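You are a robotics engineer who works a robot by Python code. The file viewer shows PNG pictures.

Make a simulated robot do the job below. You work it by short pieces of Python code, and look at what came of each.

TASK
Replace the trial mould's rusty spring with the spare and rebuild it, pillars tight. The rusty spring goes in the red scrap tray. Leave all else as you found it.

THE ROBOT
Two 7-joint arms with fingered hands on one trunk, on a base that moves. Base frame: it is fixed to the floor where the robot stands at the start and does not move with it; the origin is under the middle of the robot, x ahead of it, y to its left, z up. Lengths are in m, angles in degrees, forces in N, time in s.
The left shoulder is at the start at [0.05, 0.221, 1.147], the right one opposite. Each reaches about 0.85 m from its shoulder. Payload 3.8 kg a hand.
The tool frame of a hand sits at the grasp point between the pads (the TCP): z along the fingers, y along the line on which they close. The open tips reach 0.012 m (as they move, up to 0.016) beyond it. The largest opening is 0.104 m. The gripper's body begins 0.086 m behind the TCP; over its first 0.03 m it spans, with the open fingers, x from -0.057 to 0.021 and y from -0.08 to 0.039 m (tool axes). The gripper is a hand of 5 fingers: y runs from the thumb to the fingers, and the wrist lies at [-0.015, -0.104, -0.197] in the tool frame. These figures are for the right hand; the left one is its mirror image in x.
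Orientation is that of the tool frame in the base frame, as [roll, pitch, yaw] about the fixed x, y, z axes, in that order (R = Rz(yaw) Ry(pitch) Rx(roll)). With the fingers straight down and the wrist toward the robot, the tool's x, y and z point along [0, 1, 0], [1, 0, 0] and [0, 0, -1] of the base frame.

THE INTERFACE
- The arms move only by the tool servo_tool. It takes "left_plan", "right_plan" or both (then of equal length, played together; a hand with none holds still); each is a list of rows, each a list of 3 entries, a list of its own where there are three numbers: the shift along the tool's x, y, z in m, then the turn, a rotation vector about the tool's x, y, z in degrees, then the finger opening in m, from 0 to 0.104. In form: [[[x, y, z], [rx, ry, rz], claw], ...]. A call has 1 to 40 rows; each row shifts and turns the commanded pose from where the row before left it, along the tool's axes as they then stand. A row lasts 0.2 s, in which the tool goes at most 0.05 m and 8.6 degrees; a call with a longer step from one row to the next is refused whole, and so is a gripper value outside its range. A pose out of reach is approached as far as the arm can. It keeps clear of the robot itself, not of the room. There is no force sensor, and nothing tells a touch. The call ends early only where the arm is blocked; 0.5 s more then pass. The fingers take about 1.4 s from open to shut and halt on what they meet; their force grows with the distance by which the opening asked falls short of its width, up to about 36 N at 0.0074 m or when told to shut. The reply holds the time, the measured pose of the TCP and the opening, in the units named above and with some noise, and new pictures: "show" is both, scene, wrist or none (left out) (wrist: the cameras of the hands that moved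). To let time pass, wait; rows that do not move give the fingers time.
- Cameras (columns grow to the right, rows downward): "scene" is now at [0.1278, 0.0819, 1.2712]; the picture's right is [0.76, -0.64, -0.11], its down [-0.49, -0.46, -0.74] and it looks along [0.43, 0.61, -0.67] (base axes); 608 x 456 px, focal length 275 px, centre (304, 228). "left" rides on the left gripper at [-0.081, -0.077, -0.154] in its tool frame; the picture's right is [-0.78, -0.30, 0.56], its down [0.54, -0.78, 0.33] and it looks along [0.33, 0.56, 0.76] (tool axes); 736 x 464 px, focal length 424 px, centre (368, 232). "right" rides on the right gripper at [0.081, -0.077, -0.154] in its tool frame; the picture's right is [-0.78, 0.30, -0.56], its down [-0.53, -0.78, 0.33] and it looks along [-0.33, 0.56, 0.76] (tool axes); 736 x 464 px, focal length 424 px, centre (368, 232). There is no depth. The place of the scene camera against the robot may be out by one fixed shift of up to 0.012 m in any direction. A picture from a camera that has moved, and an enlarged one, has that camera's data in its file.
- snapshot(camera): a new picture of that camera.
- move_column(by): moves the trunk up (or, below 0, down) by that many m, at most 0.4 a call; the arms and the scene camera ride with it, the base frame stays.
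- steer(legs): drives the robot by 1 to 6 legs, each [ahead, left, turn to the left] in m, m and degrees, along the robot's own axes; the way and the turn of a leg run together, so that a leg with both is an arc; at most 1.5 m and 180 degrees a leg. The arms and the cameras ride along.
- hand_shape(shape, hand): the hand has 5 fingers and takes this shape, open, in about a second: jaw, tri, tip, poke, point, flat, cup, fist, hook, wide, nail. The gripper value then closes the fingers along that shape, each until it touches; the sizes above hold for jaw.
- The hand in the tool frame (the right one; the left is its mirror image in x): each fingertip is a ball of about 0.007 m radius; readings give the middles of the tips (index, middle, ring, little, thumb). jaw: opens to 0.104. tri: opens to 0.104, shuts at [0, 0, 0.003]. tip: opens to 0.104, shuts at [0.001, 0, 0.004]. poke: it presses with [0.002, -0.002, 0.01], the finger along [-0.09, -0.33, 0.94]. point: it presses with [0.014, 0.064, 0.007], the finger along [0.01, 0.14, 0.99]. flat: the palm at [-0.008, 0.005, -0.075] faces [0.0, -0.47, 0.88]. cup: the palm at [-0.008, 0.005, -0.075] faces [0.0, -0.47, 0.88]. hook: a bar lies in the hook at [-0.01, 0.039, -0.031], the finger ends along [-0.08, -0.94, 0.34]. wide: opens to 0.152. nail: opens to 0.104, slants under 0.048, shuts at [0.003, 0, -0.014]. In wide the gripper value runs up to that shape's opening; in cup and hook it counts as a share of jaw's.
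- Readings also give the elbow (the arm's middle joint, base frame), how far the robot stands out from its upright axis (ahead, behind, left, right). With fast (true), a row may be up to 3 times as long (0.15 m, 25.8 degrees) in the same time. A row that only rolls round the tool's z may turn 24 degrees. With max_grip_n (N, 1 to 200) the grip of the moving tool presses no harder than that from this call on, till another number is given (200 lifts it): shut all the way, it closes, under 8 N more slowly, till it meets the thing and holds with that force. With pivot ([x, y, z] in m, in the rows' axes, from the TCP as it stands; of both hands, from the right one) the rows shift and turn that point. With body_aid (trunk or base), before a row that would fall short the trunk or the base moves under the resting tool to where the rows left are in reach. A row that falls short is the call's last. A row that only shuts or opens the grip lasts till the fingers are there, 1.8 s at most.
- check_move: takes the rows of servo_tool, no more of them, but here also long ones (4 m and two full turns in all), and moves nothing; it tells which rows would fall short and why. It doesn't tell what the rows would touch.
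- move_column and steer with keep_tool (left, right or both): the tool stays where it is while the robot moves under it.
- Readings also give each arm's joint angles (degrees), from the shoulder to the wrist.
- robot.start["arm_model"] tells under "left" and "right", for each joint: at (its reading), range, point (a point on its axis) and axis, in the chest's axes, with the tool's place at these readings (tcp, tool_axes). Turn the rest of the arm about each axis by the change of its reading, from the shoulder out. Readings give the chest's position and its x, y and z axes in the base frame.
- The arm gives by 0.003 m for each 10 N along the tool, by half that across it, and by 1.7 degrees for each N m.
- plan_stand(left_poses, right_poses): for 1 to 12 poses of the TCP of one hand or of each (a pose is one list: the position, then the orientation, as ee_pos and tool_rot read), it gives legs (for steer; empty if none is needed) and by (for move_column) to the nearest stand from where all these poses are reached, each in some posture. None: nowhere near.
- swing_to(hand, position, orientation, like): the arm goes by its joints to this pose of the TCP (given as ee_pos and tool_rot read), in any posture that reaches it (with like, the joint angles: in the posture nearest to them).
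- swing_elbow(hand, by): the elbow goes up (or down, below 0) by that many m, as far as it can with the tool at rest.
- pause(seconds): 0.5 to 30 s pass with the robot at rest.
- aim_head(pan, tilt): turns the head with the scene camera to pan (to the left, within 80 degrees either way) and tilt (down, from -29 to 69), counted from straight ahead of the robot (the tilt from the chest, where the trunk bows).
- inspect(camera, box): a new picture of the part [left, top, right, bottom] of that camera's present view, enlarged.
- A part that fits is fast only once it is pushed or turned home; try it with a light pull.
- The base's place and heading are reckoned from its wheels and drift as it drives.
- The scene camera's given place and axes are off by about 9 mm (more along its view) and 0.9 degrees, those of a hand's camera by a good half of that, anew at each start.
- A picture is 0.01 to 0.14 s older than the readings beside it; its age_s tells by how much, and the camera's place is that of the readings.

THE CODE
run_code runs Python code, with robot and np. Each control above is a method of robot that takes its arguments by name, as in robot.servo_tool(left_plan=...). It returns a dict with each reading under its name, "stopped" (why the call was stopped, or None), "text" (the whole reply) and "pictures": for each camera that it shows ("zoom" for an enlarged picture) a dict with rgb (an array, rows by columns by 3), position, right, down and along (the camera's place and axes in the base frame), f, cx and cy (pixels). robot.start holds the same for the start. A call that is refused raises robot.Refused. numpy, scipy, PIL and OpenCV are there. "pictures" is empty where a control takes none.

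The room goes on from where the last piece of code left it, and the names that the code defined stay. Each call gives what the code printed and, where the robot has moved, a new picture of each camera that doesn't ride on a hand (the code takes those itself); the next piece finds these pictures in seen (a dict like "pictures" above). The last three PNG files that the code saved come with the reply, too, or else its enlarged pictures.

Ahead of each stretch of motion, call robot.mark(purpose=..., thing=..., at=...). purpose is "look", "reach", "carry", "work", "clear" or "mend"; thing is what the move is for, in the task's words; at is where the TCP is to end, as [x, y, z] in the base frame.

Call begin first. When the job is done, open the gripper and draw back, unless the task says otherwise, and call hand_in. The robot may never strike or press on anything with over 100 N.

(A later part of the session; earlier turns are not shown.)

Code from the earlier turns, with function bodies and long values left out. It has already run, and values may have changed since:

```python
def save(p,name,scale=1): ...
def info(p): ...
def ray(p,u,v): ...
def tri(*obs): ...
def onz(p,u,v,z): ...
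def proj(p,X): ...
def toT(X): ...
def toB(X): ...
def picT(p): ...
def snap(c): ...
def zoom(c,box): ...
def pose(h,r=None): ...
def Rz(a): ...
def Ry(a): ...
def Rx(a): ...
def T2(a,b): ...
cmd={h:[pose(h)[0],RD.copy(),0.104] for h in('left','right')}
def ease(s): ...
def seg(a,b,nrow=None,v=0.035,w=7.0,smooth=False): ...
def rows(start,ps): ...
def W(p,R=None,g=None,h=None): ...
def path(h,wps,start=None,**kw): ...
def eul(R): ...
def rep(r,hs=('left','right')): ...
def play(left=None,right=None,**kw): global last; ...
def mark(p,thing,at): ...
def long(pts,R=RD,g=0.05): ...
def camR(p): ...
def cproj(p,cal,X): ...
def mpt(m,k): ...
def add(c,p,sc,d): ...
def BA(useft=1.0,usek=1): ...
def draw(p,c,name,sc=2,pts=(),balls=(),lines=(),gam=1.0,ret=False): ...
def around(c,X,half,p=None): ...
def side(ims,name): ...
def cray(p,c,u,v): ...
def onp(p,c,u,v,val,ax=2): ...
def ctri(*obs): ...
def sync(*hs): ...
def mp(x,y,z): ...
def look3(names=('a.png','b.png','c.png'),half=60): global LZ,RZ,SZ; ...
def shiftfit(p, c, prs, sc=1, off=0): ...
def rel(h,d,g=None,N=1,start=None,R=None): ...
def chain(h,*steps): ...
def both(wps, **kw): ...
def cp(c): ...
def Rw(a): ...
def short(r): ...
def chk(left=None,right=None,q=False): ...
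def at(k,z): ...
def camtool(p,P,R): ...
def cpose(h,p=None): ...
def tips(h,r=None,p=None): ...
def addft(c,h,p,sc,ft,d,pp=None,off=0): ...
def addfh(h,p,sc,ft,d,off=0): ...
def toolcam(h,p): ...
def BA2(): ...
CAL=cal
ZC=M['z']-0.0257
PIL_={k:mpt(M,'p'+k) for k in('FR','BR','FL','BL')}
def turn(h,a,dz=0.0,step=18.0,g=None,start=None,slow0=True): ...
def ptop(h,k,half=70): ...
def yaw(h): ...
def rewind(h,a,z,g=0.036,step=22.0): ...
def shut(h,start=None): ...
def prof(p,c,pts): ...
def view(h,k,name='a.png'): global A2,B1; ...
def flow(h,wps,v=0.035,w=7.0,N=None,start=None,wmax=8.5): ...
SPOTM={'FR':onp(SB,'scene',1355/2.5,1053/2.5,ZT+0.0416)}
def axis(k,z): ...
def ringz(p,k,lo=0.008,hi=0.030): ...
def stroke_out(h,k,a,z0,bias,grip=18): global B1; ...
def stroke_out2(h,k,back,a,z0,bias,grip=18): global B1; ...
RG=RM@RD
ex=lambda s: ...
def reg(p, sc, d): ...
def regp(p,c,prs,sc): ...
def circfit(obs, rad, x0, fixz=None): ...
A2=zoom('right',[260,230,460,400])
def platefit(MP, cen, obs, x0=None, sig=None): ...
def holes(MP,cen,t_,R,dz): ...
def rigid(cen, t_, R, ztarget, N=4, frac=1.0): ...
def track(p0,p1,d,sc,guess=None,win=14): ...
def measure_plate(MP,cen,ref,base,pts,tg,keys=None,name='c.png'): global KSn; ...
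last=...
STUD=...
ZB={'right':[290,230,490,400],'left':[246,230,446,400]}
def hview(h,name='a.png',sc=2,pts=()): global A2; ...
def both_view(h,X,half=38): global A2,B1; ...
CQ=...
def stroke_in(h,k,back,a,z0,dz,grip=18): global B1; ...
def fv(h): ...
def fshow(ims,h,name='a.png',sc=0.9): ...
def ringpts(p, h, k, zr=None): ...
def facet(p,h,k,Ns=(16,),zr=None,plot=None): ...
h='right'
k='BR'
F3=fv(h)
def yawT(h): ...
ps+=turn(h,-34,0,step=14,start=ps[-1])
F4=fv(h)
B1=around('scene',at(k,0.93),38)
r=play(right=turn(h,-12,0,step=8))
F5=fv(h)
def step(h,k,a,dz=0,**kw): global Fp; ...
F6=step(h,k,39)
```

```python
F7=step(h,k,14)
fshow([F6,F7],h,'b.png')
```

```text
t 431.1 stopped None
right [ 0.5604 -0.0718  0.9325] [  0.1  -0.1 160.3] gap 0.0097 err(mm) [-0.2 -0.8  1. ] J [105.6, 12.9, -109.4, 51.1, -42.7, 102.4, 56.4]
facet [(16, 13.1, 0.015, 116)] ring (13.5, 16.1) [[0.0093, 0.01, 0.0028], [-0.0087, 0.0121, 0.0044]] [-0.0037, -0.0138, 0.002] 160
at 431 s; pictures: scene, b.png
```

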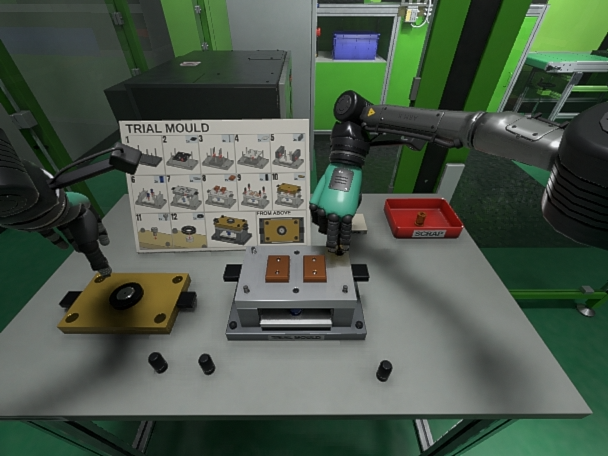

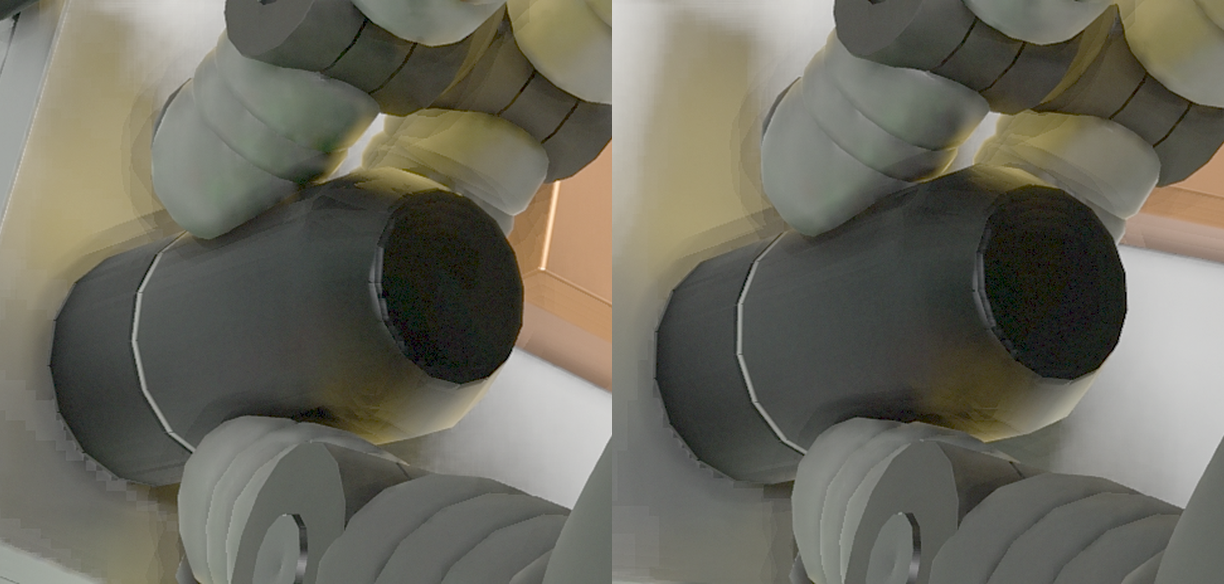

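```python
F8=step(h,k,18)
fshow([F7,F8],h,'b.png')
```

```text
t 432.1 stopped None
right [ 0.5605 -0.0722  0.9327] [ -0.    0.1 142.5] gap 0.0097 err(mm) [-0.  -1.2  1.2] J [106.7, 20.4, -108.6, 60.0, -39.8, 91.5, 72.2]
facet [(16, 7.6, 0.015, 98)] ring (18.2, 8.8) [[0.0101, 0.0094, 0.0027], [-0.0087, 0.0121, 0.0044]] [-0.0032, -0.014, 0.0017] 142
at 432 s; pictures: scene, b.png
```

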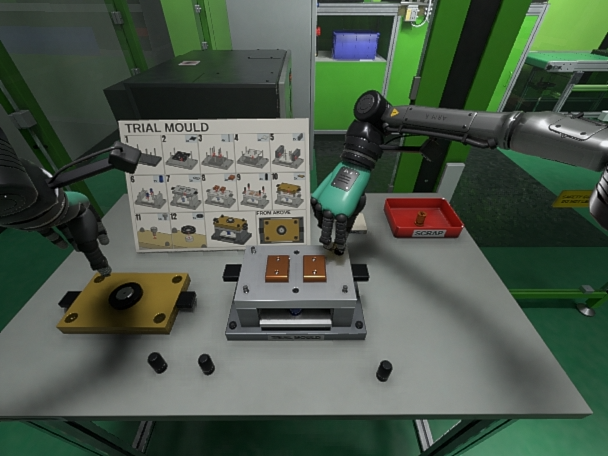

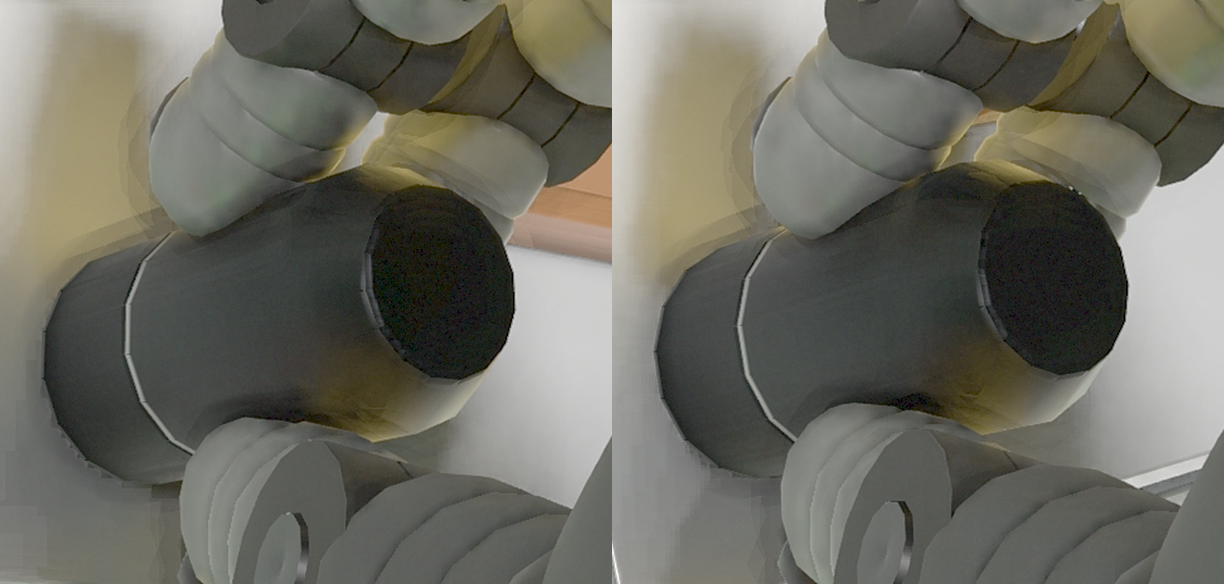

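```python
F9=step(h,k,18)
fshow([F8,F9],h,'b.png')
```

```text
t 433.1 stopped None
right [ 0.5558 -0.0682  0.9328] [  0.    0.  124.7] gap 0.0067 err(mm) [-4.8  2.7  1.3] J [108.3, 27.9, -109.2, 70.4, -38.8, 78.6, 87.8]
facet [(16, 3.5, 0.014, 84)] ring (21.2, 5.9) [[0.0075, 0.007, 0.0036], [-0.0107, 0.0067, 0.0031]] [0.0142, 0.0008, -0.0016] 124
at 433 s; pictures: scene, b.png
```

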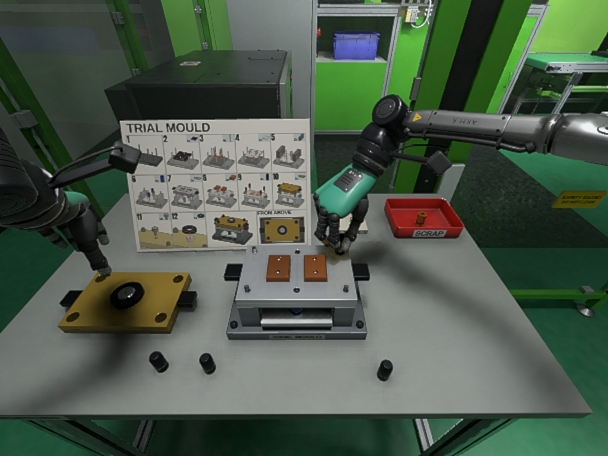

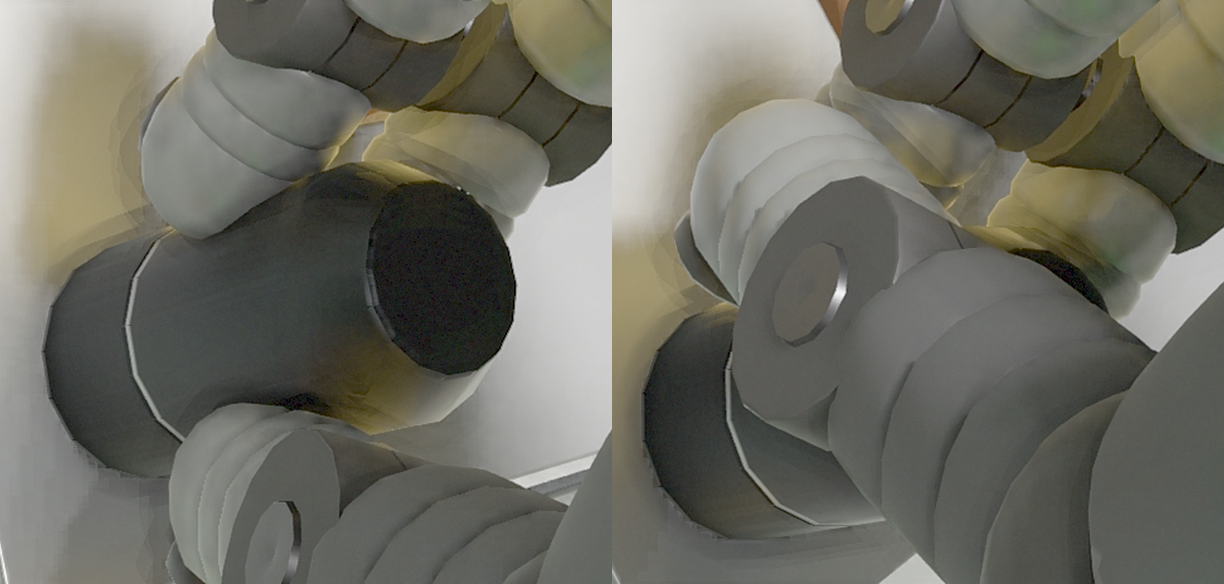

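```python
mark('clear','back right pillar',axis(k,0.972))
ps=chain(h,((0,0,0.008),0.0,1),((0,0,0.013),0.0,1),((0,0,0.012),0.008,1),((0,0,0.008),0.025,1))
r=play(right=ps,max_grip_n=4)
Fa=around(h,at(k,0.93),48);print(facet(Fa,h,k),r['right_fingertips'])
B1=around('scene',at(k,0.93),38);print(ringz(B1,k,0.011,0.024))
side([draw(Fa,h,0,1.25,gam=.5,ret=1),draw(B1,'scene',0,1.27,gam=.6,pts=[PIL_[k]],ret=1)],'a.png')
```

```text
t 434.4 stopped None
right [ 0.5611 -0.0707  0.9742] [ -0.4   0.1 124.2] gap 0.0225 err(mm) [0.5 0.3 1.7] J [113.3, 27.8, -109.5, 69.9, -36.1, 81.4, 89.4]
[(16, 3.4, 0.016, 124)] [[0.009, 0.0205, 0.0039], [-0.009, 0.0192, 0.0037], [-0.0243, -0.0065, -0.0569], [-0.0364, -0.0077, -0.0641], [0.0004, -0.0189, 0.0029]]
(13.9, 27.6)
at 434 s; pictures: scene, a.png
```

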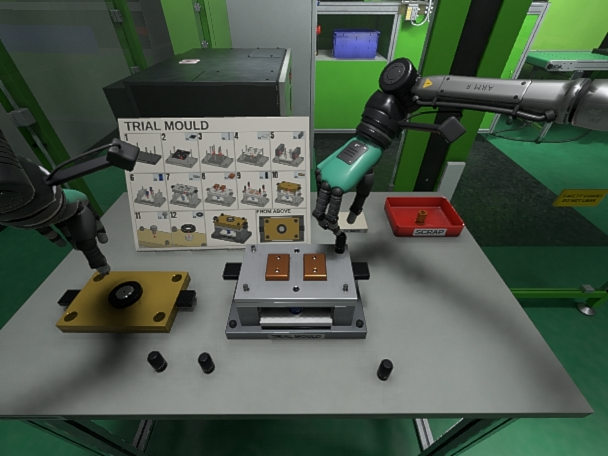

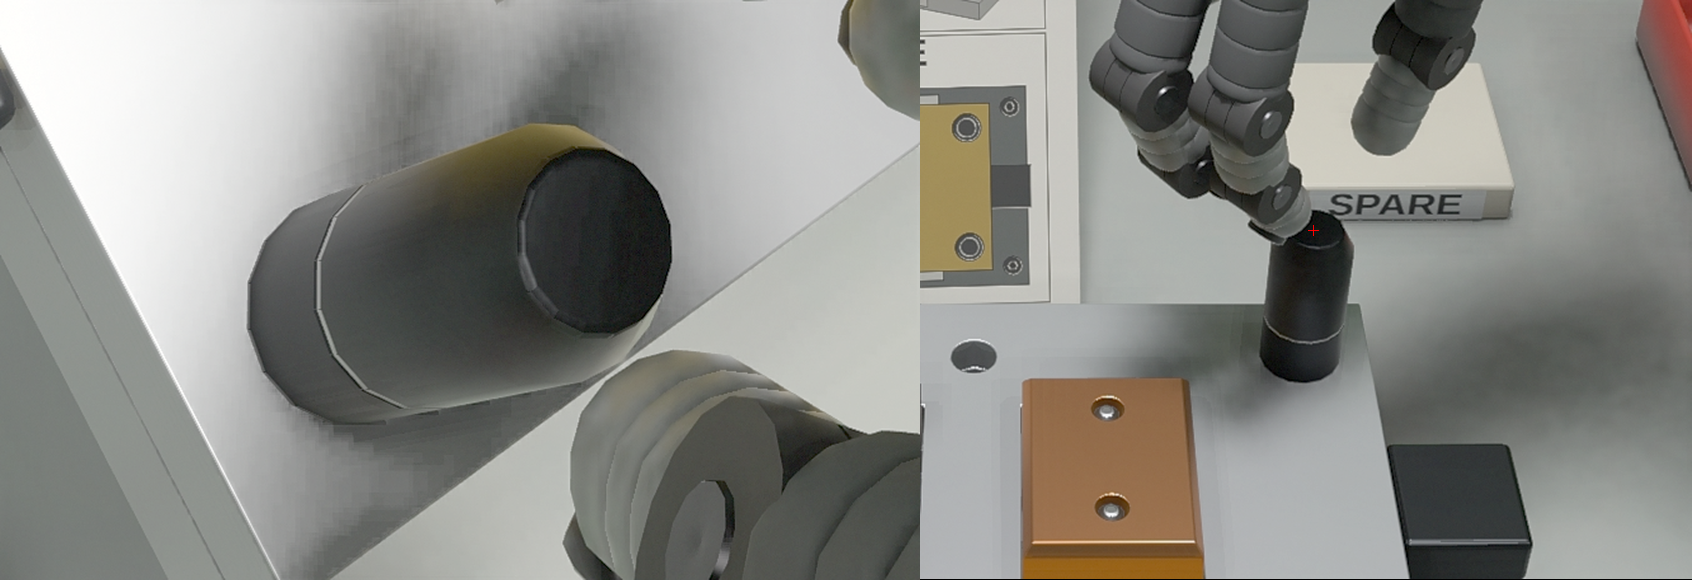

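```python
h='right';k='FR';S_=SPOTM[k]
wps=[((0.545,-0.085,0.982),Rw(-205),0.03),((0.49,-0.125,0.975),Rw(-150),0.036),((0.42,-0.135,0.93),Rw(-100),0.04),((S_[0]+0.003,S_[1],0.885),Rw(-76),0.04),((S_[0],S_[1],0.862),Rw(-72),0.04)]
ps=flow(h,wps,v=0.035,w=8)
ok,r=chk(right=ps);print(len(ps))
if ok:
    mark('reach','front right pillar',[S_[0],S_[1],0.8245])
    play(right=ps,max_grip_n=15)
    both_view(h,S_)
```

```text
every row is in reach
23
t 439.5 stopped None
right [ 0.3798 -0.1321  0.8618] [  0.3  -0.1 -71.6] gap 0.0395 err(mm) [-0.9  0.8 -0.2] J [122.0, 22.7, -126.1, 130.8, -93.8, 93.1, -6.1]
cam tcp [ 0.3805 -0.1322  0.8618] [[0.0093, 0.0264, 0.0045], [-0.0097, 0.0272, 0.0031], [-0.0254, -0.0067, -0.0548], [-0.0364, -0.0073, -0.0621], [0.0002, -0.0282, 0.0029]]
at 439 s; pictures: scene, a.png, b.png
```

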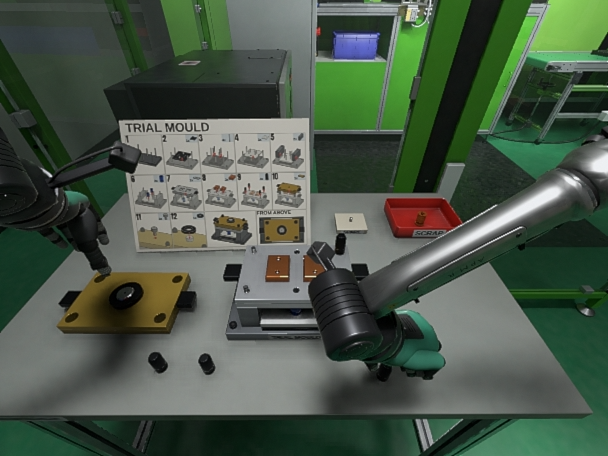

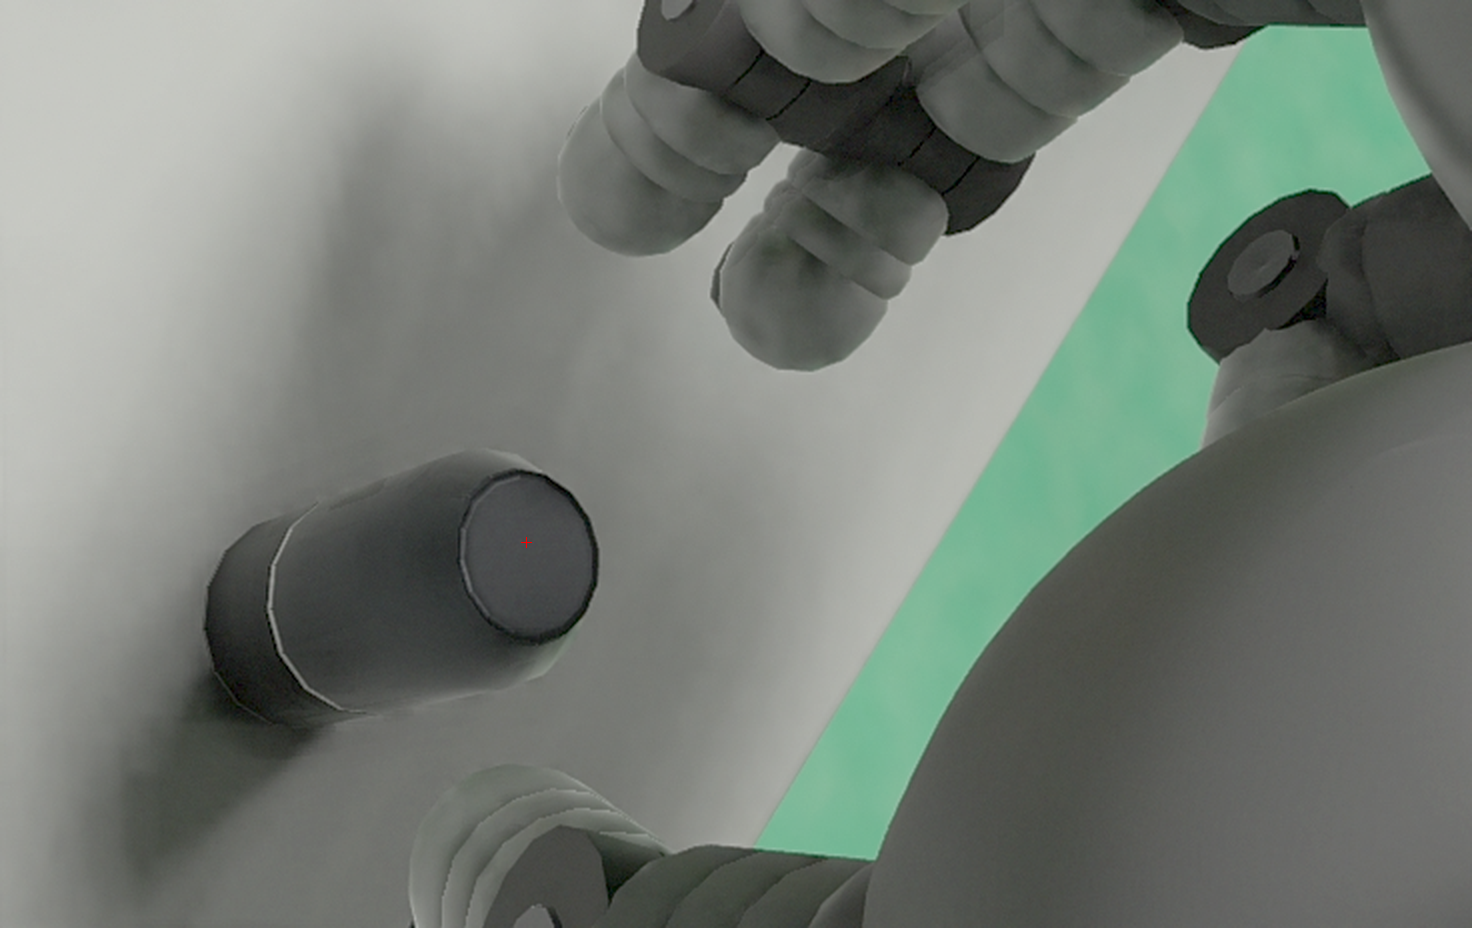

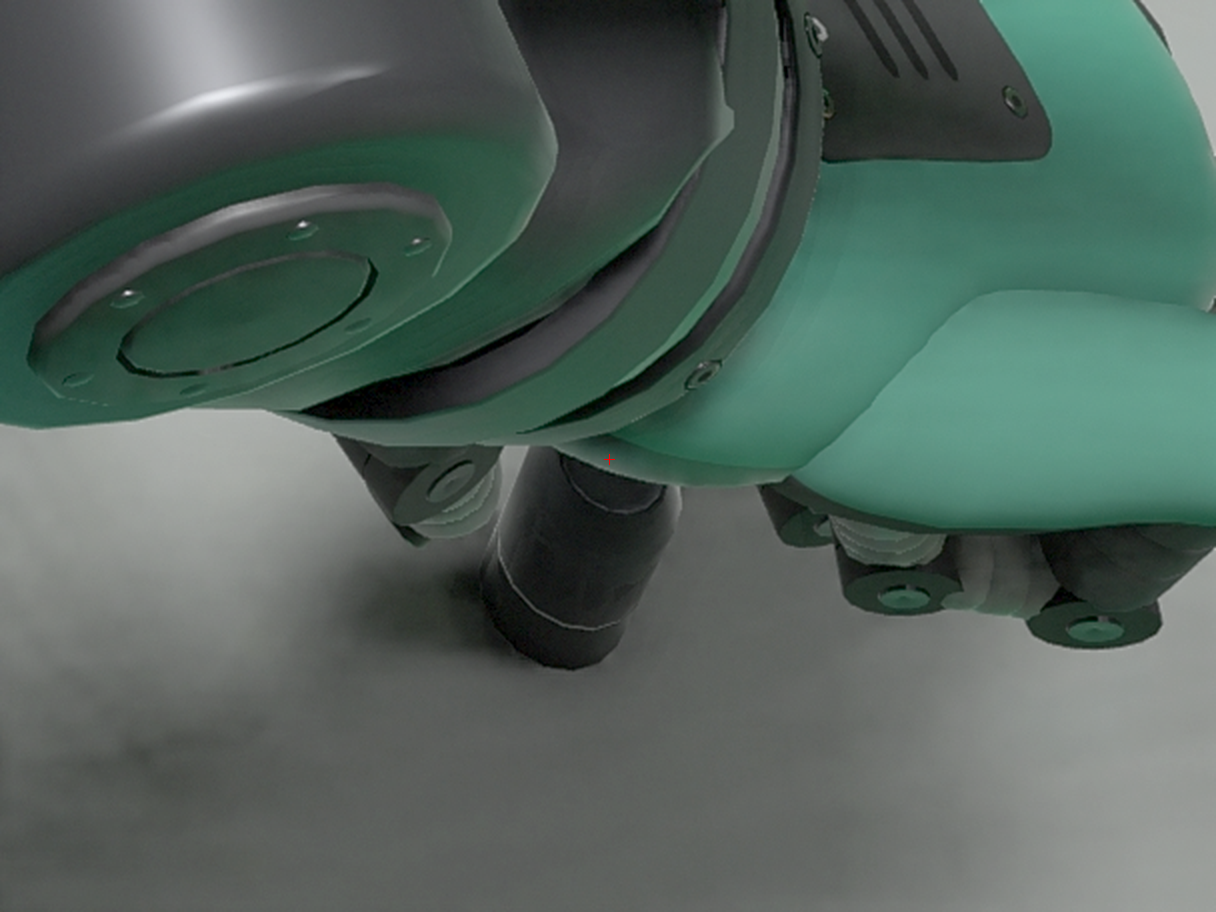

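```python
c=onp(A2,h,529/2,556/2,0.8433);print(c)
ps=flow(h,[((c[0],c[1],0.84),None,0.038),((c[0],c[1],0.8238),None,0.034)],v=0.014)
ps+=rel(h,(0,0,0),0.03,1,start=ps[-1]);ps+=shut(h,ps[-1])
p2=flow(h,[((c[0],c[1],0.865),None,None),((0.395,-0.125,0.935),Rw(-62),None),((0.44,-0.095,0.972),Rw(-20),None),((STUD[k][0],STUD[k][1],0.962),Rw(25),None),((STUD[k][0],STUD[k][1],0.9475),Rw(32),None)],v=0.03,w=8,start=ps[-1])
ok,r=chk(right=ps+p2);print(len(ps),len(p2))
if ok:
    play(right=ps,max_grip_n=15)
    hview(h,'a.png',1.5)
```

```text
[ 0.3798 -0.1323  0.8433]
every row is in reach
7 18
t 442.5 stopped None
right [ 0.3783 -0.1333  0.8246] [  0.2  -0.1 -71.8] gap 0.0129 err(mm) [-1.5 -1.   0.8] J [117.1, 20.1, -129.4, 128.3, -98.6, 90.6, -3.3]
cam tcp [ 0.3789 -0.1327  0.8228] [[0.0085, 0.013, 0.0041], [-0.0078, 0.0124, 0.0037], [-0.025, -0.0074, -0.059], [-0.0355, -0.0077, -0.0636], [-0.0004, -0.0155, 0.0031]]
at 442 s; pictures: scene, a.png
```

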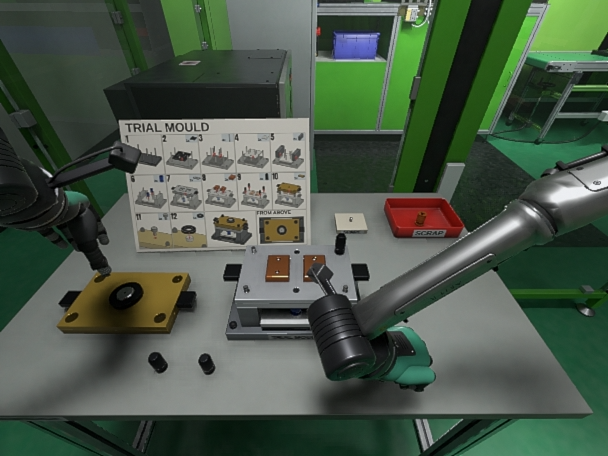

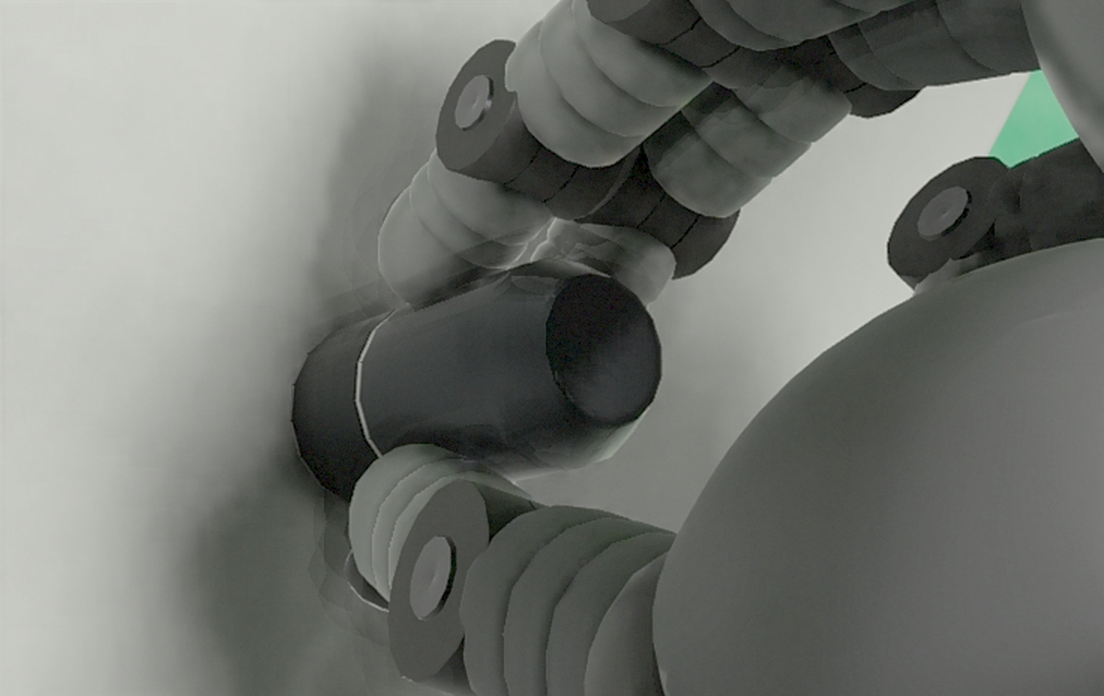

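```python
mark('carry','front right pillar',[STUD[k][0],STUD[k][1],0.937])
play(right=p2)
both_view(h,STUD[k])
```

```text
t 446.6 stopped None
right [ 0.4692 -0.0714  0.947 ] [-0.3 -0.4 32.4] gap 0.0129 err(mm) [-1.6 -0.  -0.5] J [131.9, 51.3, -123.9, 132.5, -112.0, 47.0, -121.5]
cam tcp [ 0.4692 -0.0723  0.947 ] [[0.0084, 0.0118, 0.004], [-0.0096, 0.0128, 0.0041], [-0.0251, -0.0048, -0.0649], [-0.0377, -0.0058, -0.0702], [0.0011, -0.014, 0.002]]
at 447 s; pictures: scene, a.png, b.png
```

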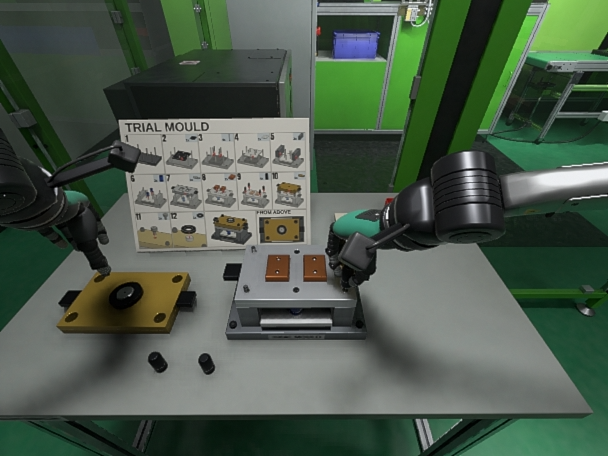

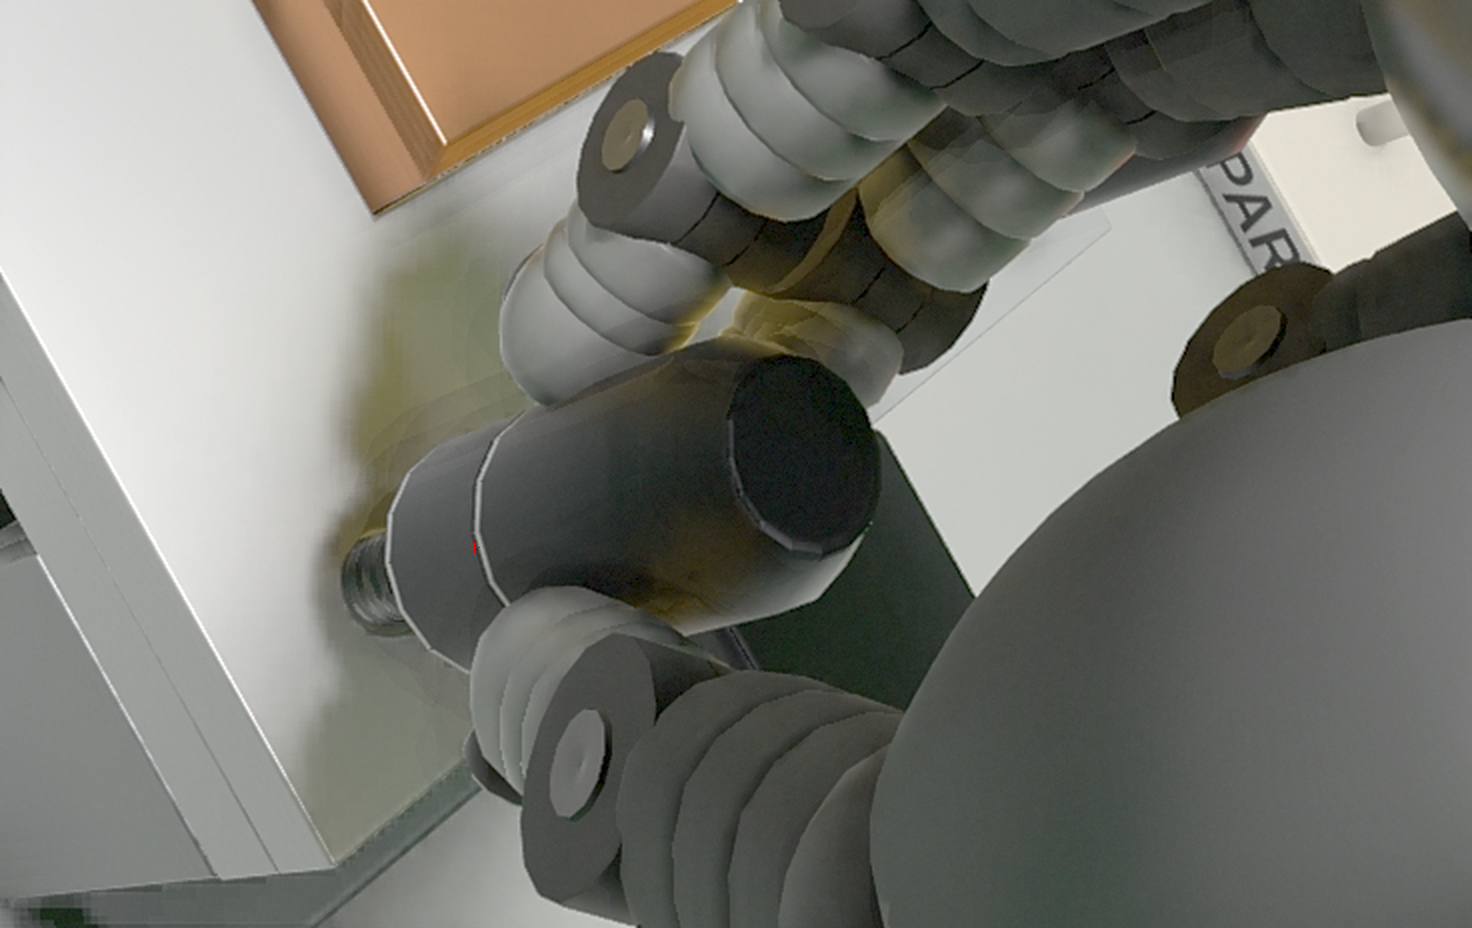

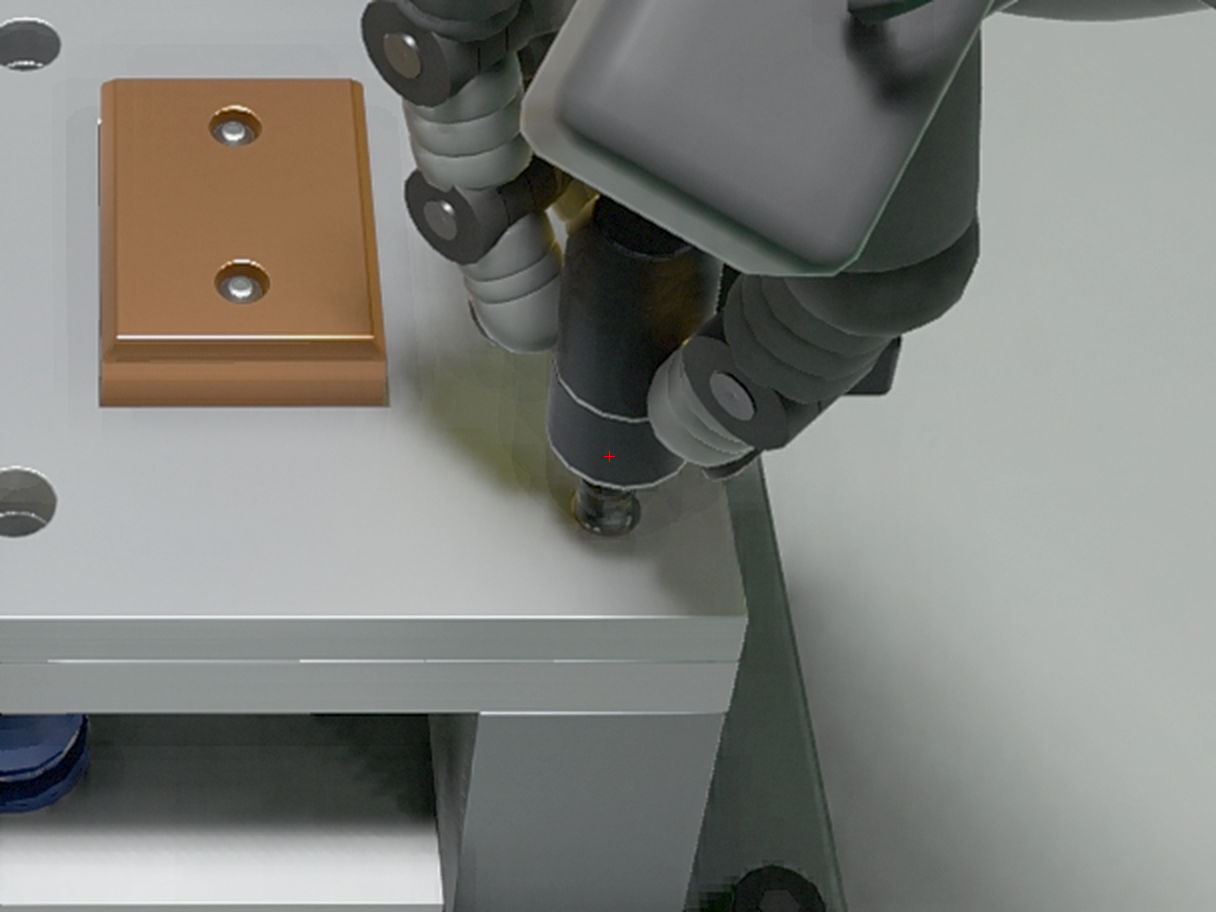

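```python
print({k_:np.round(v,4).tolist() for k_,v in CQ.items()})
for nm in CQ: print(nm,np.round(cproj(A2,CAL[h],CQ[nm])*2),np.round(cproj(B1,CAL['scene'],CQ[nm])*2))
```

```text
{'cFL': [0.4527, 0.1066, 0.9079], 'cFR': [0.4527, -0.0887, 0.9079], 'cBL': [0.5771, 0.1066, 0.9079], 'cBR': [0.5776, -0.0889, 0.9079], 'hFL': [0.4705, 0.0905, 0.9079], 'hFR': [0.4707, -0.0719, 0.9079], 'hBL': [0.5602, 0.0902, 0.9079], 'hBR': [0.5609, -0.0719, 0.9079], 'hF': [0.471, 0.0092, 0.9079], 'hB': [0.5592, 0.0092, 0.9079], 'tFR': [0.5001, -0.1175, 0.9079], 'tBR': [0.5295, -0.118, 0.9079], 'tFL': [0.4994, 0.1356, 0.9079], 'tBL': [0.5292, 0.1356, 0.9079], 'eFL': [0.5002, 0.0416, 0.9199], 'eBL': [0.53, 0.0415, 0.9199], 'eFR': [0.5005, -0.0223, 0.9199], 'eBR': [0.53, -0.0222, 0.9199]}
cFL [ -789. -1159.] [-725.  624.]
cFR [350. 863.] [747. 623.]
cBL [  313. -1200.] [-578.  -30.]
cBR [1126.  224.] [632. -31.]
hFL [ -490. -1011.] [-582.  513.]
hFR [406. 574.] [604. 512.]
hBL [  272. -1073.] [-491.   45.]
hBR [976. 156.] [537.  42.]
hF [ -40. -222.] [ 13. 510.]
hB [ 616. -457.] [24. 50.]
tFR [857. 824.] [897. 344.]
tBR [1026.  661.] [864. 191.]
tFL [ -428. -1434.] [-865.  348.]
tBL [ -159. -1424.] [-822.  192.]
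eFL [ 100. -670.] [-214.  288.]
eBL [ 336. -721.] [-199.  134.]
eFR [438. -77.] [238. 287.]
eBR [ 644. -178.] [231. 134.]
at 447 s; pictures: none, as the robot has not moved
```

```python
Ar=regp(A2,h,[(CQ['cFR'],(335,864)),(CQ['cBR'],(1111,228))],2)
Br=regp(B1,'scene',[(CQ['cFR'],(748,617)),(CQ['hF'],(14,502)),(CQ['hB'],(23,44))],2)
footH=[(390,516),(409,471),(388,565),(402,612),(431,648)];footS=[(548,430),(555,456),(578,476),(607,486),(640,488),(668,479)]
x,e=circfit([(Ar,h,2,footH),(Br,'scene',2,footS)],0.0098,[*STUD[k][:2],0.925]);print(x,e)
for z in (0.924,0.925):
    print(z,circfit([(Ar,h,2,footH)],0.0098,[*STUD[k][:2],z],z)[0],circfit([(Br,'scene',2,footS)],0.0098,[*STUD[k][:2],z],z)[0])
# hole rim round the stud
print('hole',circfit([(Ar,h,2,[(341,578),(347,552),(349,610),(364,629),(385,636),(405,634)])],0.0046,[*STUD[k][:2],ZC],ZC),circfit([(Br,'scene',2,[(571,508),(579,526),(605,535),(630,529),(641,511)])],0.0046,[*STUD[k][:2],ZC],ZC))
ringH=[(476,520),(478,482),(497,438),(481,566),(502,602)];ringS=[(556,372),(566,395),(590,411),(618,419),(645,420)]
print('ring',circfit([(Ar,h,2,ringH),(Br,'scene',2,ringS)],0.0098,[*STUD[k][:2],0.938]))
print('top',onp(Ar,h,804/2,455/2,x[2]+0.0416))
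```

```text
reg right [ 0.3 -0.2  2.1] [ 0.   0.1 -0.1 -0.1]
reg scene [-0.5  0.1 -0.9] [-0.1 -0.5 -0.4  0.8  0.5 -0.3]
[ 0.4707 -0.0721  0.9242] [-0.1  -0.01 -0.05  0.08  0.05 -0.23  0.28  0.16 -0.15 -0.1  -0.03]
0.924 [ 0.4708 -0.0722  0.924 ] [ 0.4709 -0.0721  0.924 ]
0.925 [ 0.4703 -0.0721  0.925 ] [ 0.4702 -0.0719  0.925 ]
hole (array([ 0.47  , -0.0721,  0.9079]), array([-0.02,  0.13, -0.09,  0.05, -0.02,  0.11])) (array([ 0.4701, -0.0718,  0.9079]), array([ 0.06,  0.27, -0.16, -0.05,  0.29]))
ring (array([ 0.4709, -0.0718,  0.9381]), array([-0.2 , -0.17, -0.21,  0.25,  0.14, -0.07,  0.46,  0.16, -0.16, -0.24]))
top [ 0.4715 -0.072   0.9658]
at 447 s; pictures: none, as the robot has not moved
```

```python
ps=chain(h,((-0.0001,0.0004,-0.003),None,2),((0,0,-0.0065),None,4))
play(right=ps)
A2=zoom(h,ZB[h]);B1=around('scene',STUD[k],38);print('cam tcp',cpose(h,A2)[0],last[h+'_fingertips'])
side([draw(A2,h,0,1.25,gam=.5,ret=1),draw(B1,'scene',0,1.27,gam=.6,ret=1)],'a.png');print(ringz(B1,k,0.011,0.032))
```

```text
t 448.0 stopped None
right [ 0.4702 -0.0713  0.9399] [-0.1 -0.3 32.3] gap 0.0129 err(mm) [-0.6 -0.3  1.9] J [130.6, 50.8, -124.2, 132.4, -114.1, 46.7, -120.0]
cam tcp [ 0.4703 -0.071   0.939 ] [[0.0084, 0.0118, 0.004], [-0.0096, 0.0128, 0.0041], [-0.0251, -0.0048, -0.0649], [-0.0377, -0.0058, -0.0702], [0.0011, -0.014, 0.002]]
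(22.8, 26.9)
at 448 s; pictures: scene, a.png
```

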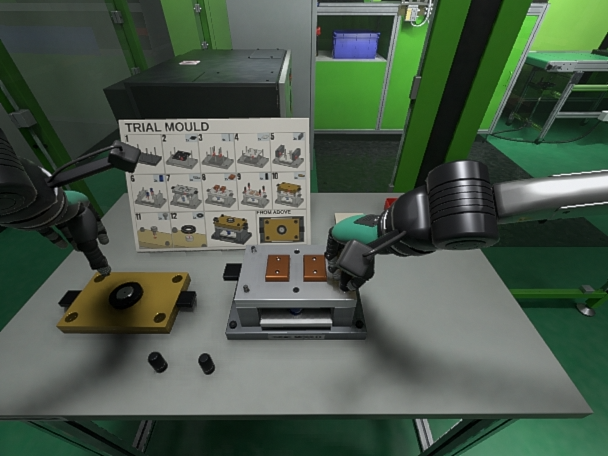

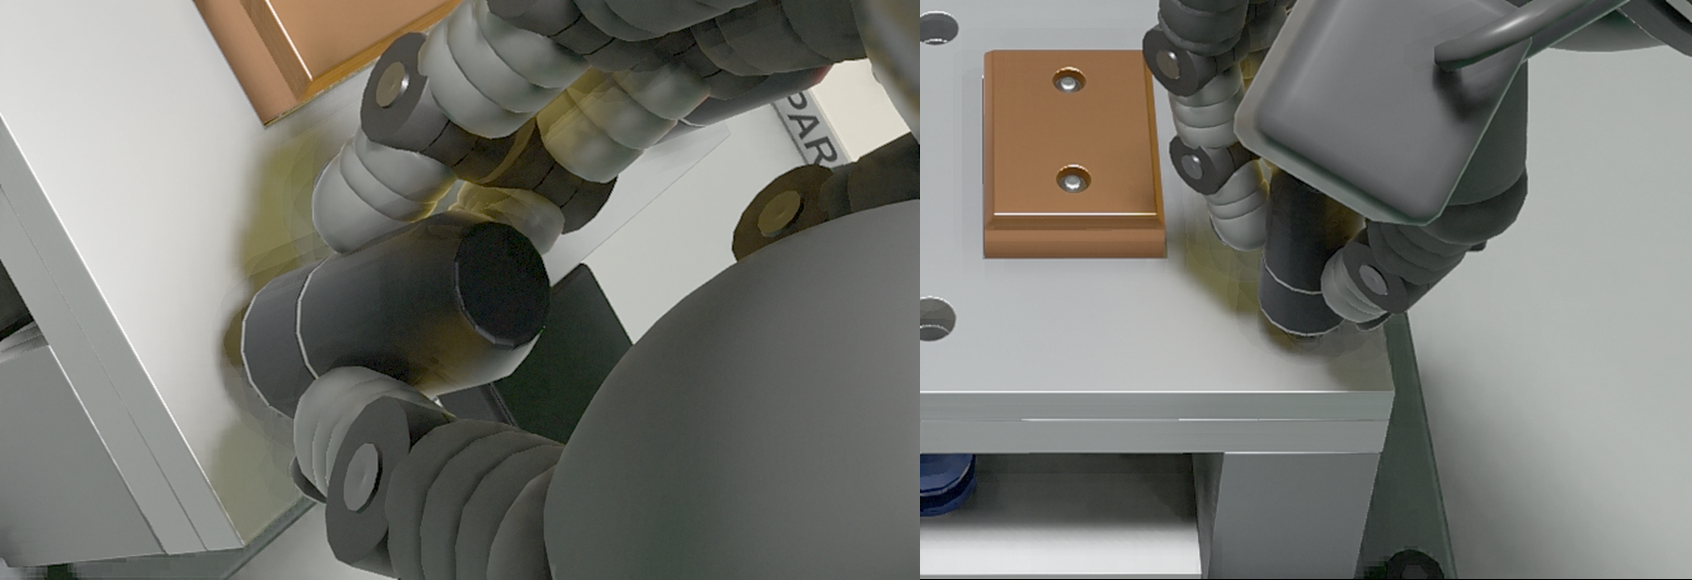

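```python
mark('work','front right pillar',axis(k,0.9315))
s=cmd[h]
ps=seg(s,[np.r_[STUD[k][:2],0.9326],s[1],0.0],nrow=3)
ps+=turn(h,-307,-0.0012,step=22,start=ps[-1])
ok,r=chk(right=ps)
if ok:
    play(right=ps,max_grip_n=16)
    view(h,k);Fp=fv(h);print(facet(Fp,h,k,zr=ZC+0.018),yawT(h))
```

```text
every row is in reach
t 452.0 stopped None
right [ 0.471  -0.0721  0.9343] [-0.2 -0.4 85.2] gap 0.0118 err(mm) [ 0.2 -0.7  2.9] J [129.6, 48.3, -128.0, 114.8, -49.6, 38.9, 135.5]
ring (17.3, 26.3) [[0.0084, 0.0118, 0.004], [-0.0101, 0.0125, 0.0028], [-0.0252, -0.004, -0.066], [-0.0377, -0.0058, -0.0702], [0.0011, -0.014, 0.002]]
[(16, 6.6, 0.017, 91)] 85.0
at 452 s; pictures: scene, a.png
```

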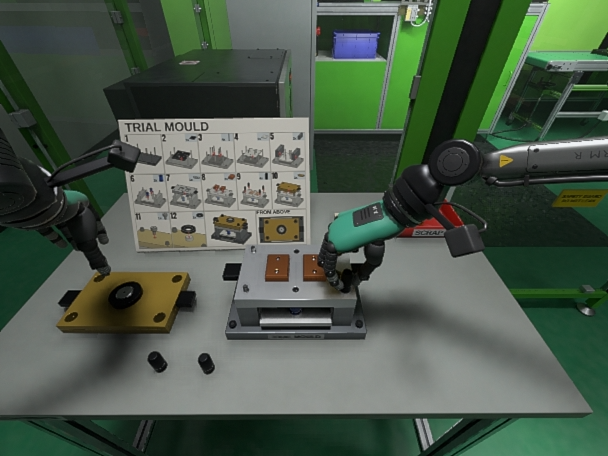

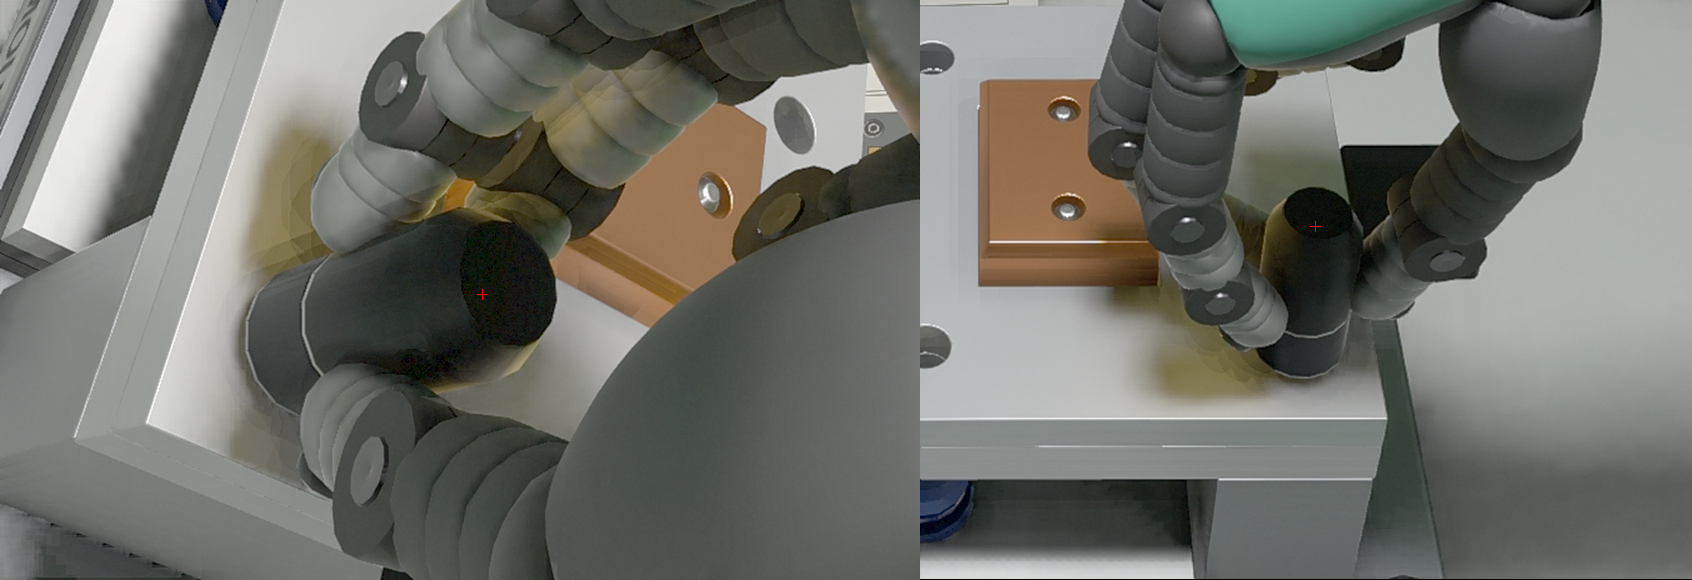

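```python
for i in range(3):
    r=stroke_in(h,k,313,313,0.9342-0.0011*i,-0.0016)
    if r['stopped'] or abs(r[h+'_fingertips'][4][0])>0.006: print('halt');break
view(h,k);Fp=fv(h);print(facet(Fp,h,k,zr=ZC+0.0145),yawT(h))
```

```text
t 460.7 stopped None
right [ 0.4691 -0.0712  0.9342] [-0.2 -0.3 85.2] gap 0.0104 err(mm) [-1.7  0.1  1.6] J [130.6, 47.8, -129.1, 114.9, -48.7, 38.4, 135.1]
ring (16.4, 27.3) [[0.0086, 0.0107, 0.0042], [-0.0104, 0.0108, 0.0027]] [0.0003, -0.0151, 0.0019]
t 470.0 stopped None
right [ 0.4702 -0.0729  0.9323] [ 0.   0.  85.2] gap 0.0123 err(mm) [-0.7 -1.6  0.8] J [130.1, 47.7, -128.6, 114.6, -49.1, 38.8, 135.6]
ring (15.3, 25.1) [[0.0104, 0.0109, 0.0031], [-0.0104, 0.0108, 0.0027]] [-0.0004, -0.0134, 0.0018]
t 479.1 stopped None
right [ 0.4712 -0.072   0.9311] [ 0.   0.1 85.2] gap 0.0088 err(mm) [ 0.3 -0.6  0.7] J [129.3, 48.1, -127.8, 114.6, -50.1, 39.1, 136.1]
ring (14.2, 30.7) [[0.0077, 0.0123, 0.0038], [-0.0101, 0.0093, 0.0043]] [0.0011, -0.0144, 0.0028]
ring (14.2, 30.9) [[0.0077, 0.0123, 0.0038], [-0.0101, 0.0093, 0.0043], [-0.0257, -0.0034, -0.0653], [-0.0371, -0.0057, -0.0713], [0.0011, -0.0144, 0.0028]]
[(16, 4.3, 0.015, 78)] 85.0
at 479 s; pictures: scene, a.png
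```

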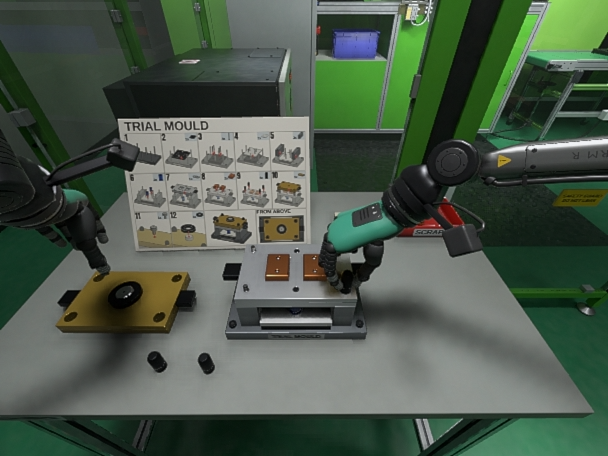

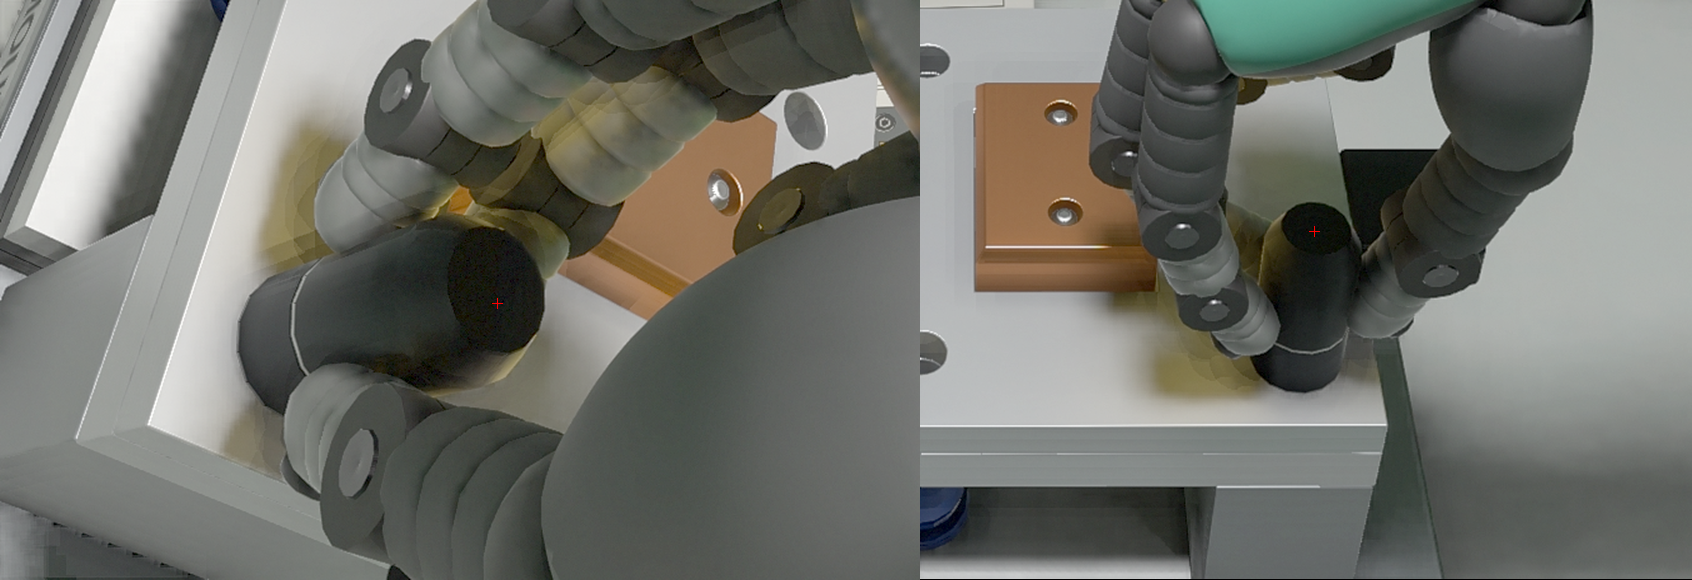

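```python
r=stroke_in(h,k,313,150,0.9312,-0.0005)
Fp=fv(h);print(facet(Fp,h,k),yawT(h));Fq=Fp
Fp=step(h,k,38,-0.0001)
fshow([Fq,Fp],h,'b.png')
```

```text
t 486.7 stopped None
right [ 0.4702 -0.071   0.9311] [   0.3   -0.1 -111.9] gap 0.0105 err(mm) [-0.6  0.4  0.4] J [121.7, 11.0, -117.9, 92.4, -64.7, 104.7, 2.9]
ring (17.4, 5.4) [[0.0089, 0.0102, 0.0039], [-0.0086, 0.0105, 0.004]] [-0.001, -0.0149, 0.0025]
[(16, 0.0, 0.017, 107)] -111.99999999999999
t 488.0 stopped None
right [ 0.4682 -0.0694  0.9317] [   0.1    0.2 -149.8] gap 0.0101 err(mm) [-2.7  2.   1.1] J [118.4, 13.4, -118.5, 82.5, -48.5, 102.9, 28.9]
facet [(16, 4.6, 0.014, 98)] ring (11.6, 1.2) [[0.0089, 0.0102, 0.0039], [-0.0083, 0.0101, 0.0041]] [-0.0001, -0.0146, 0.0027] -150
at 488 s; pictures: scene, b.png
```

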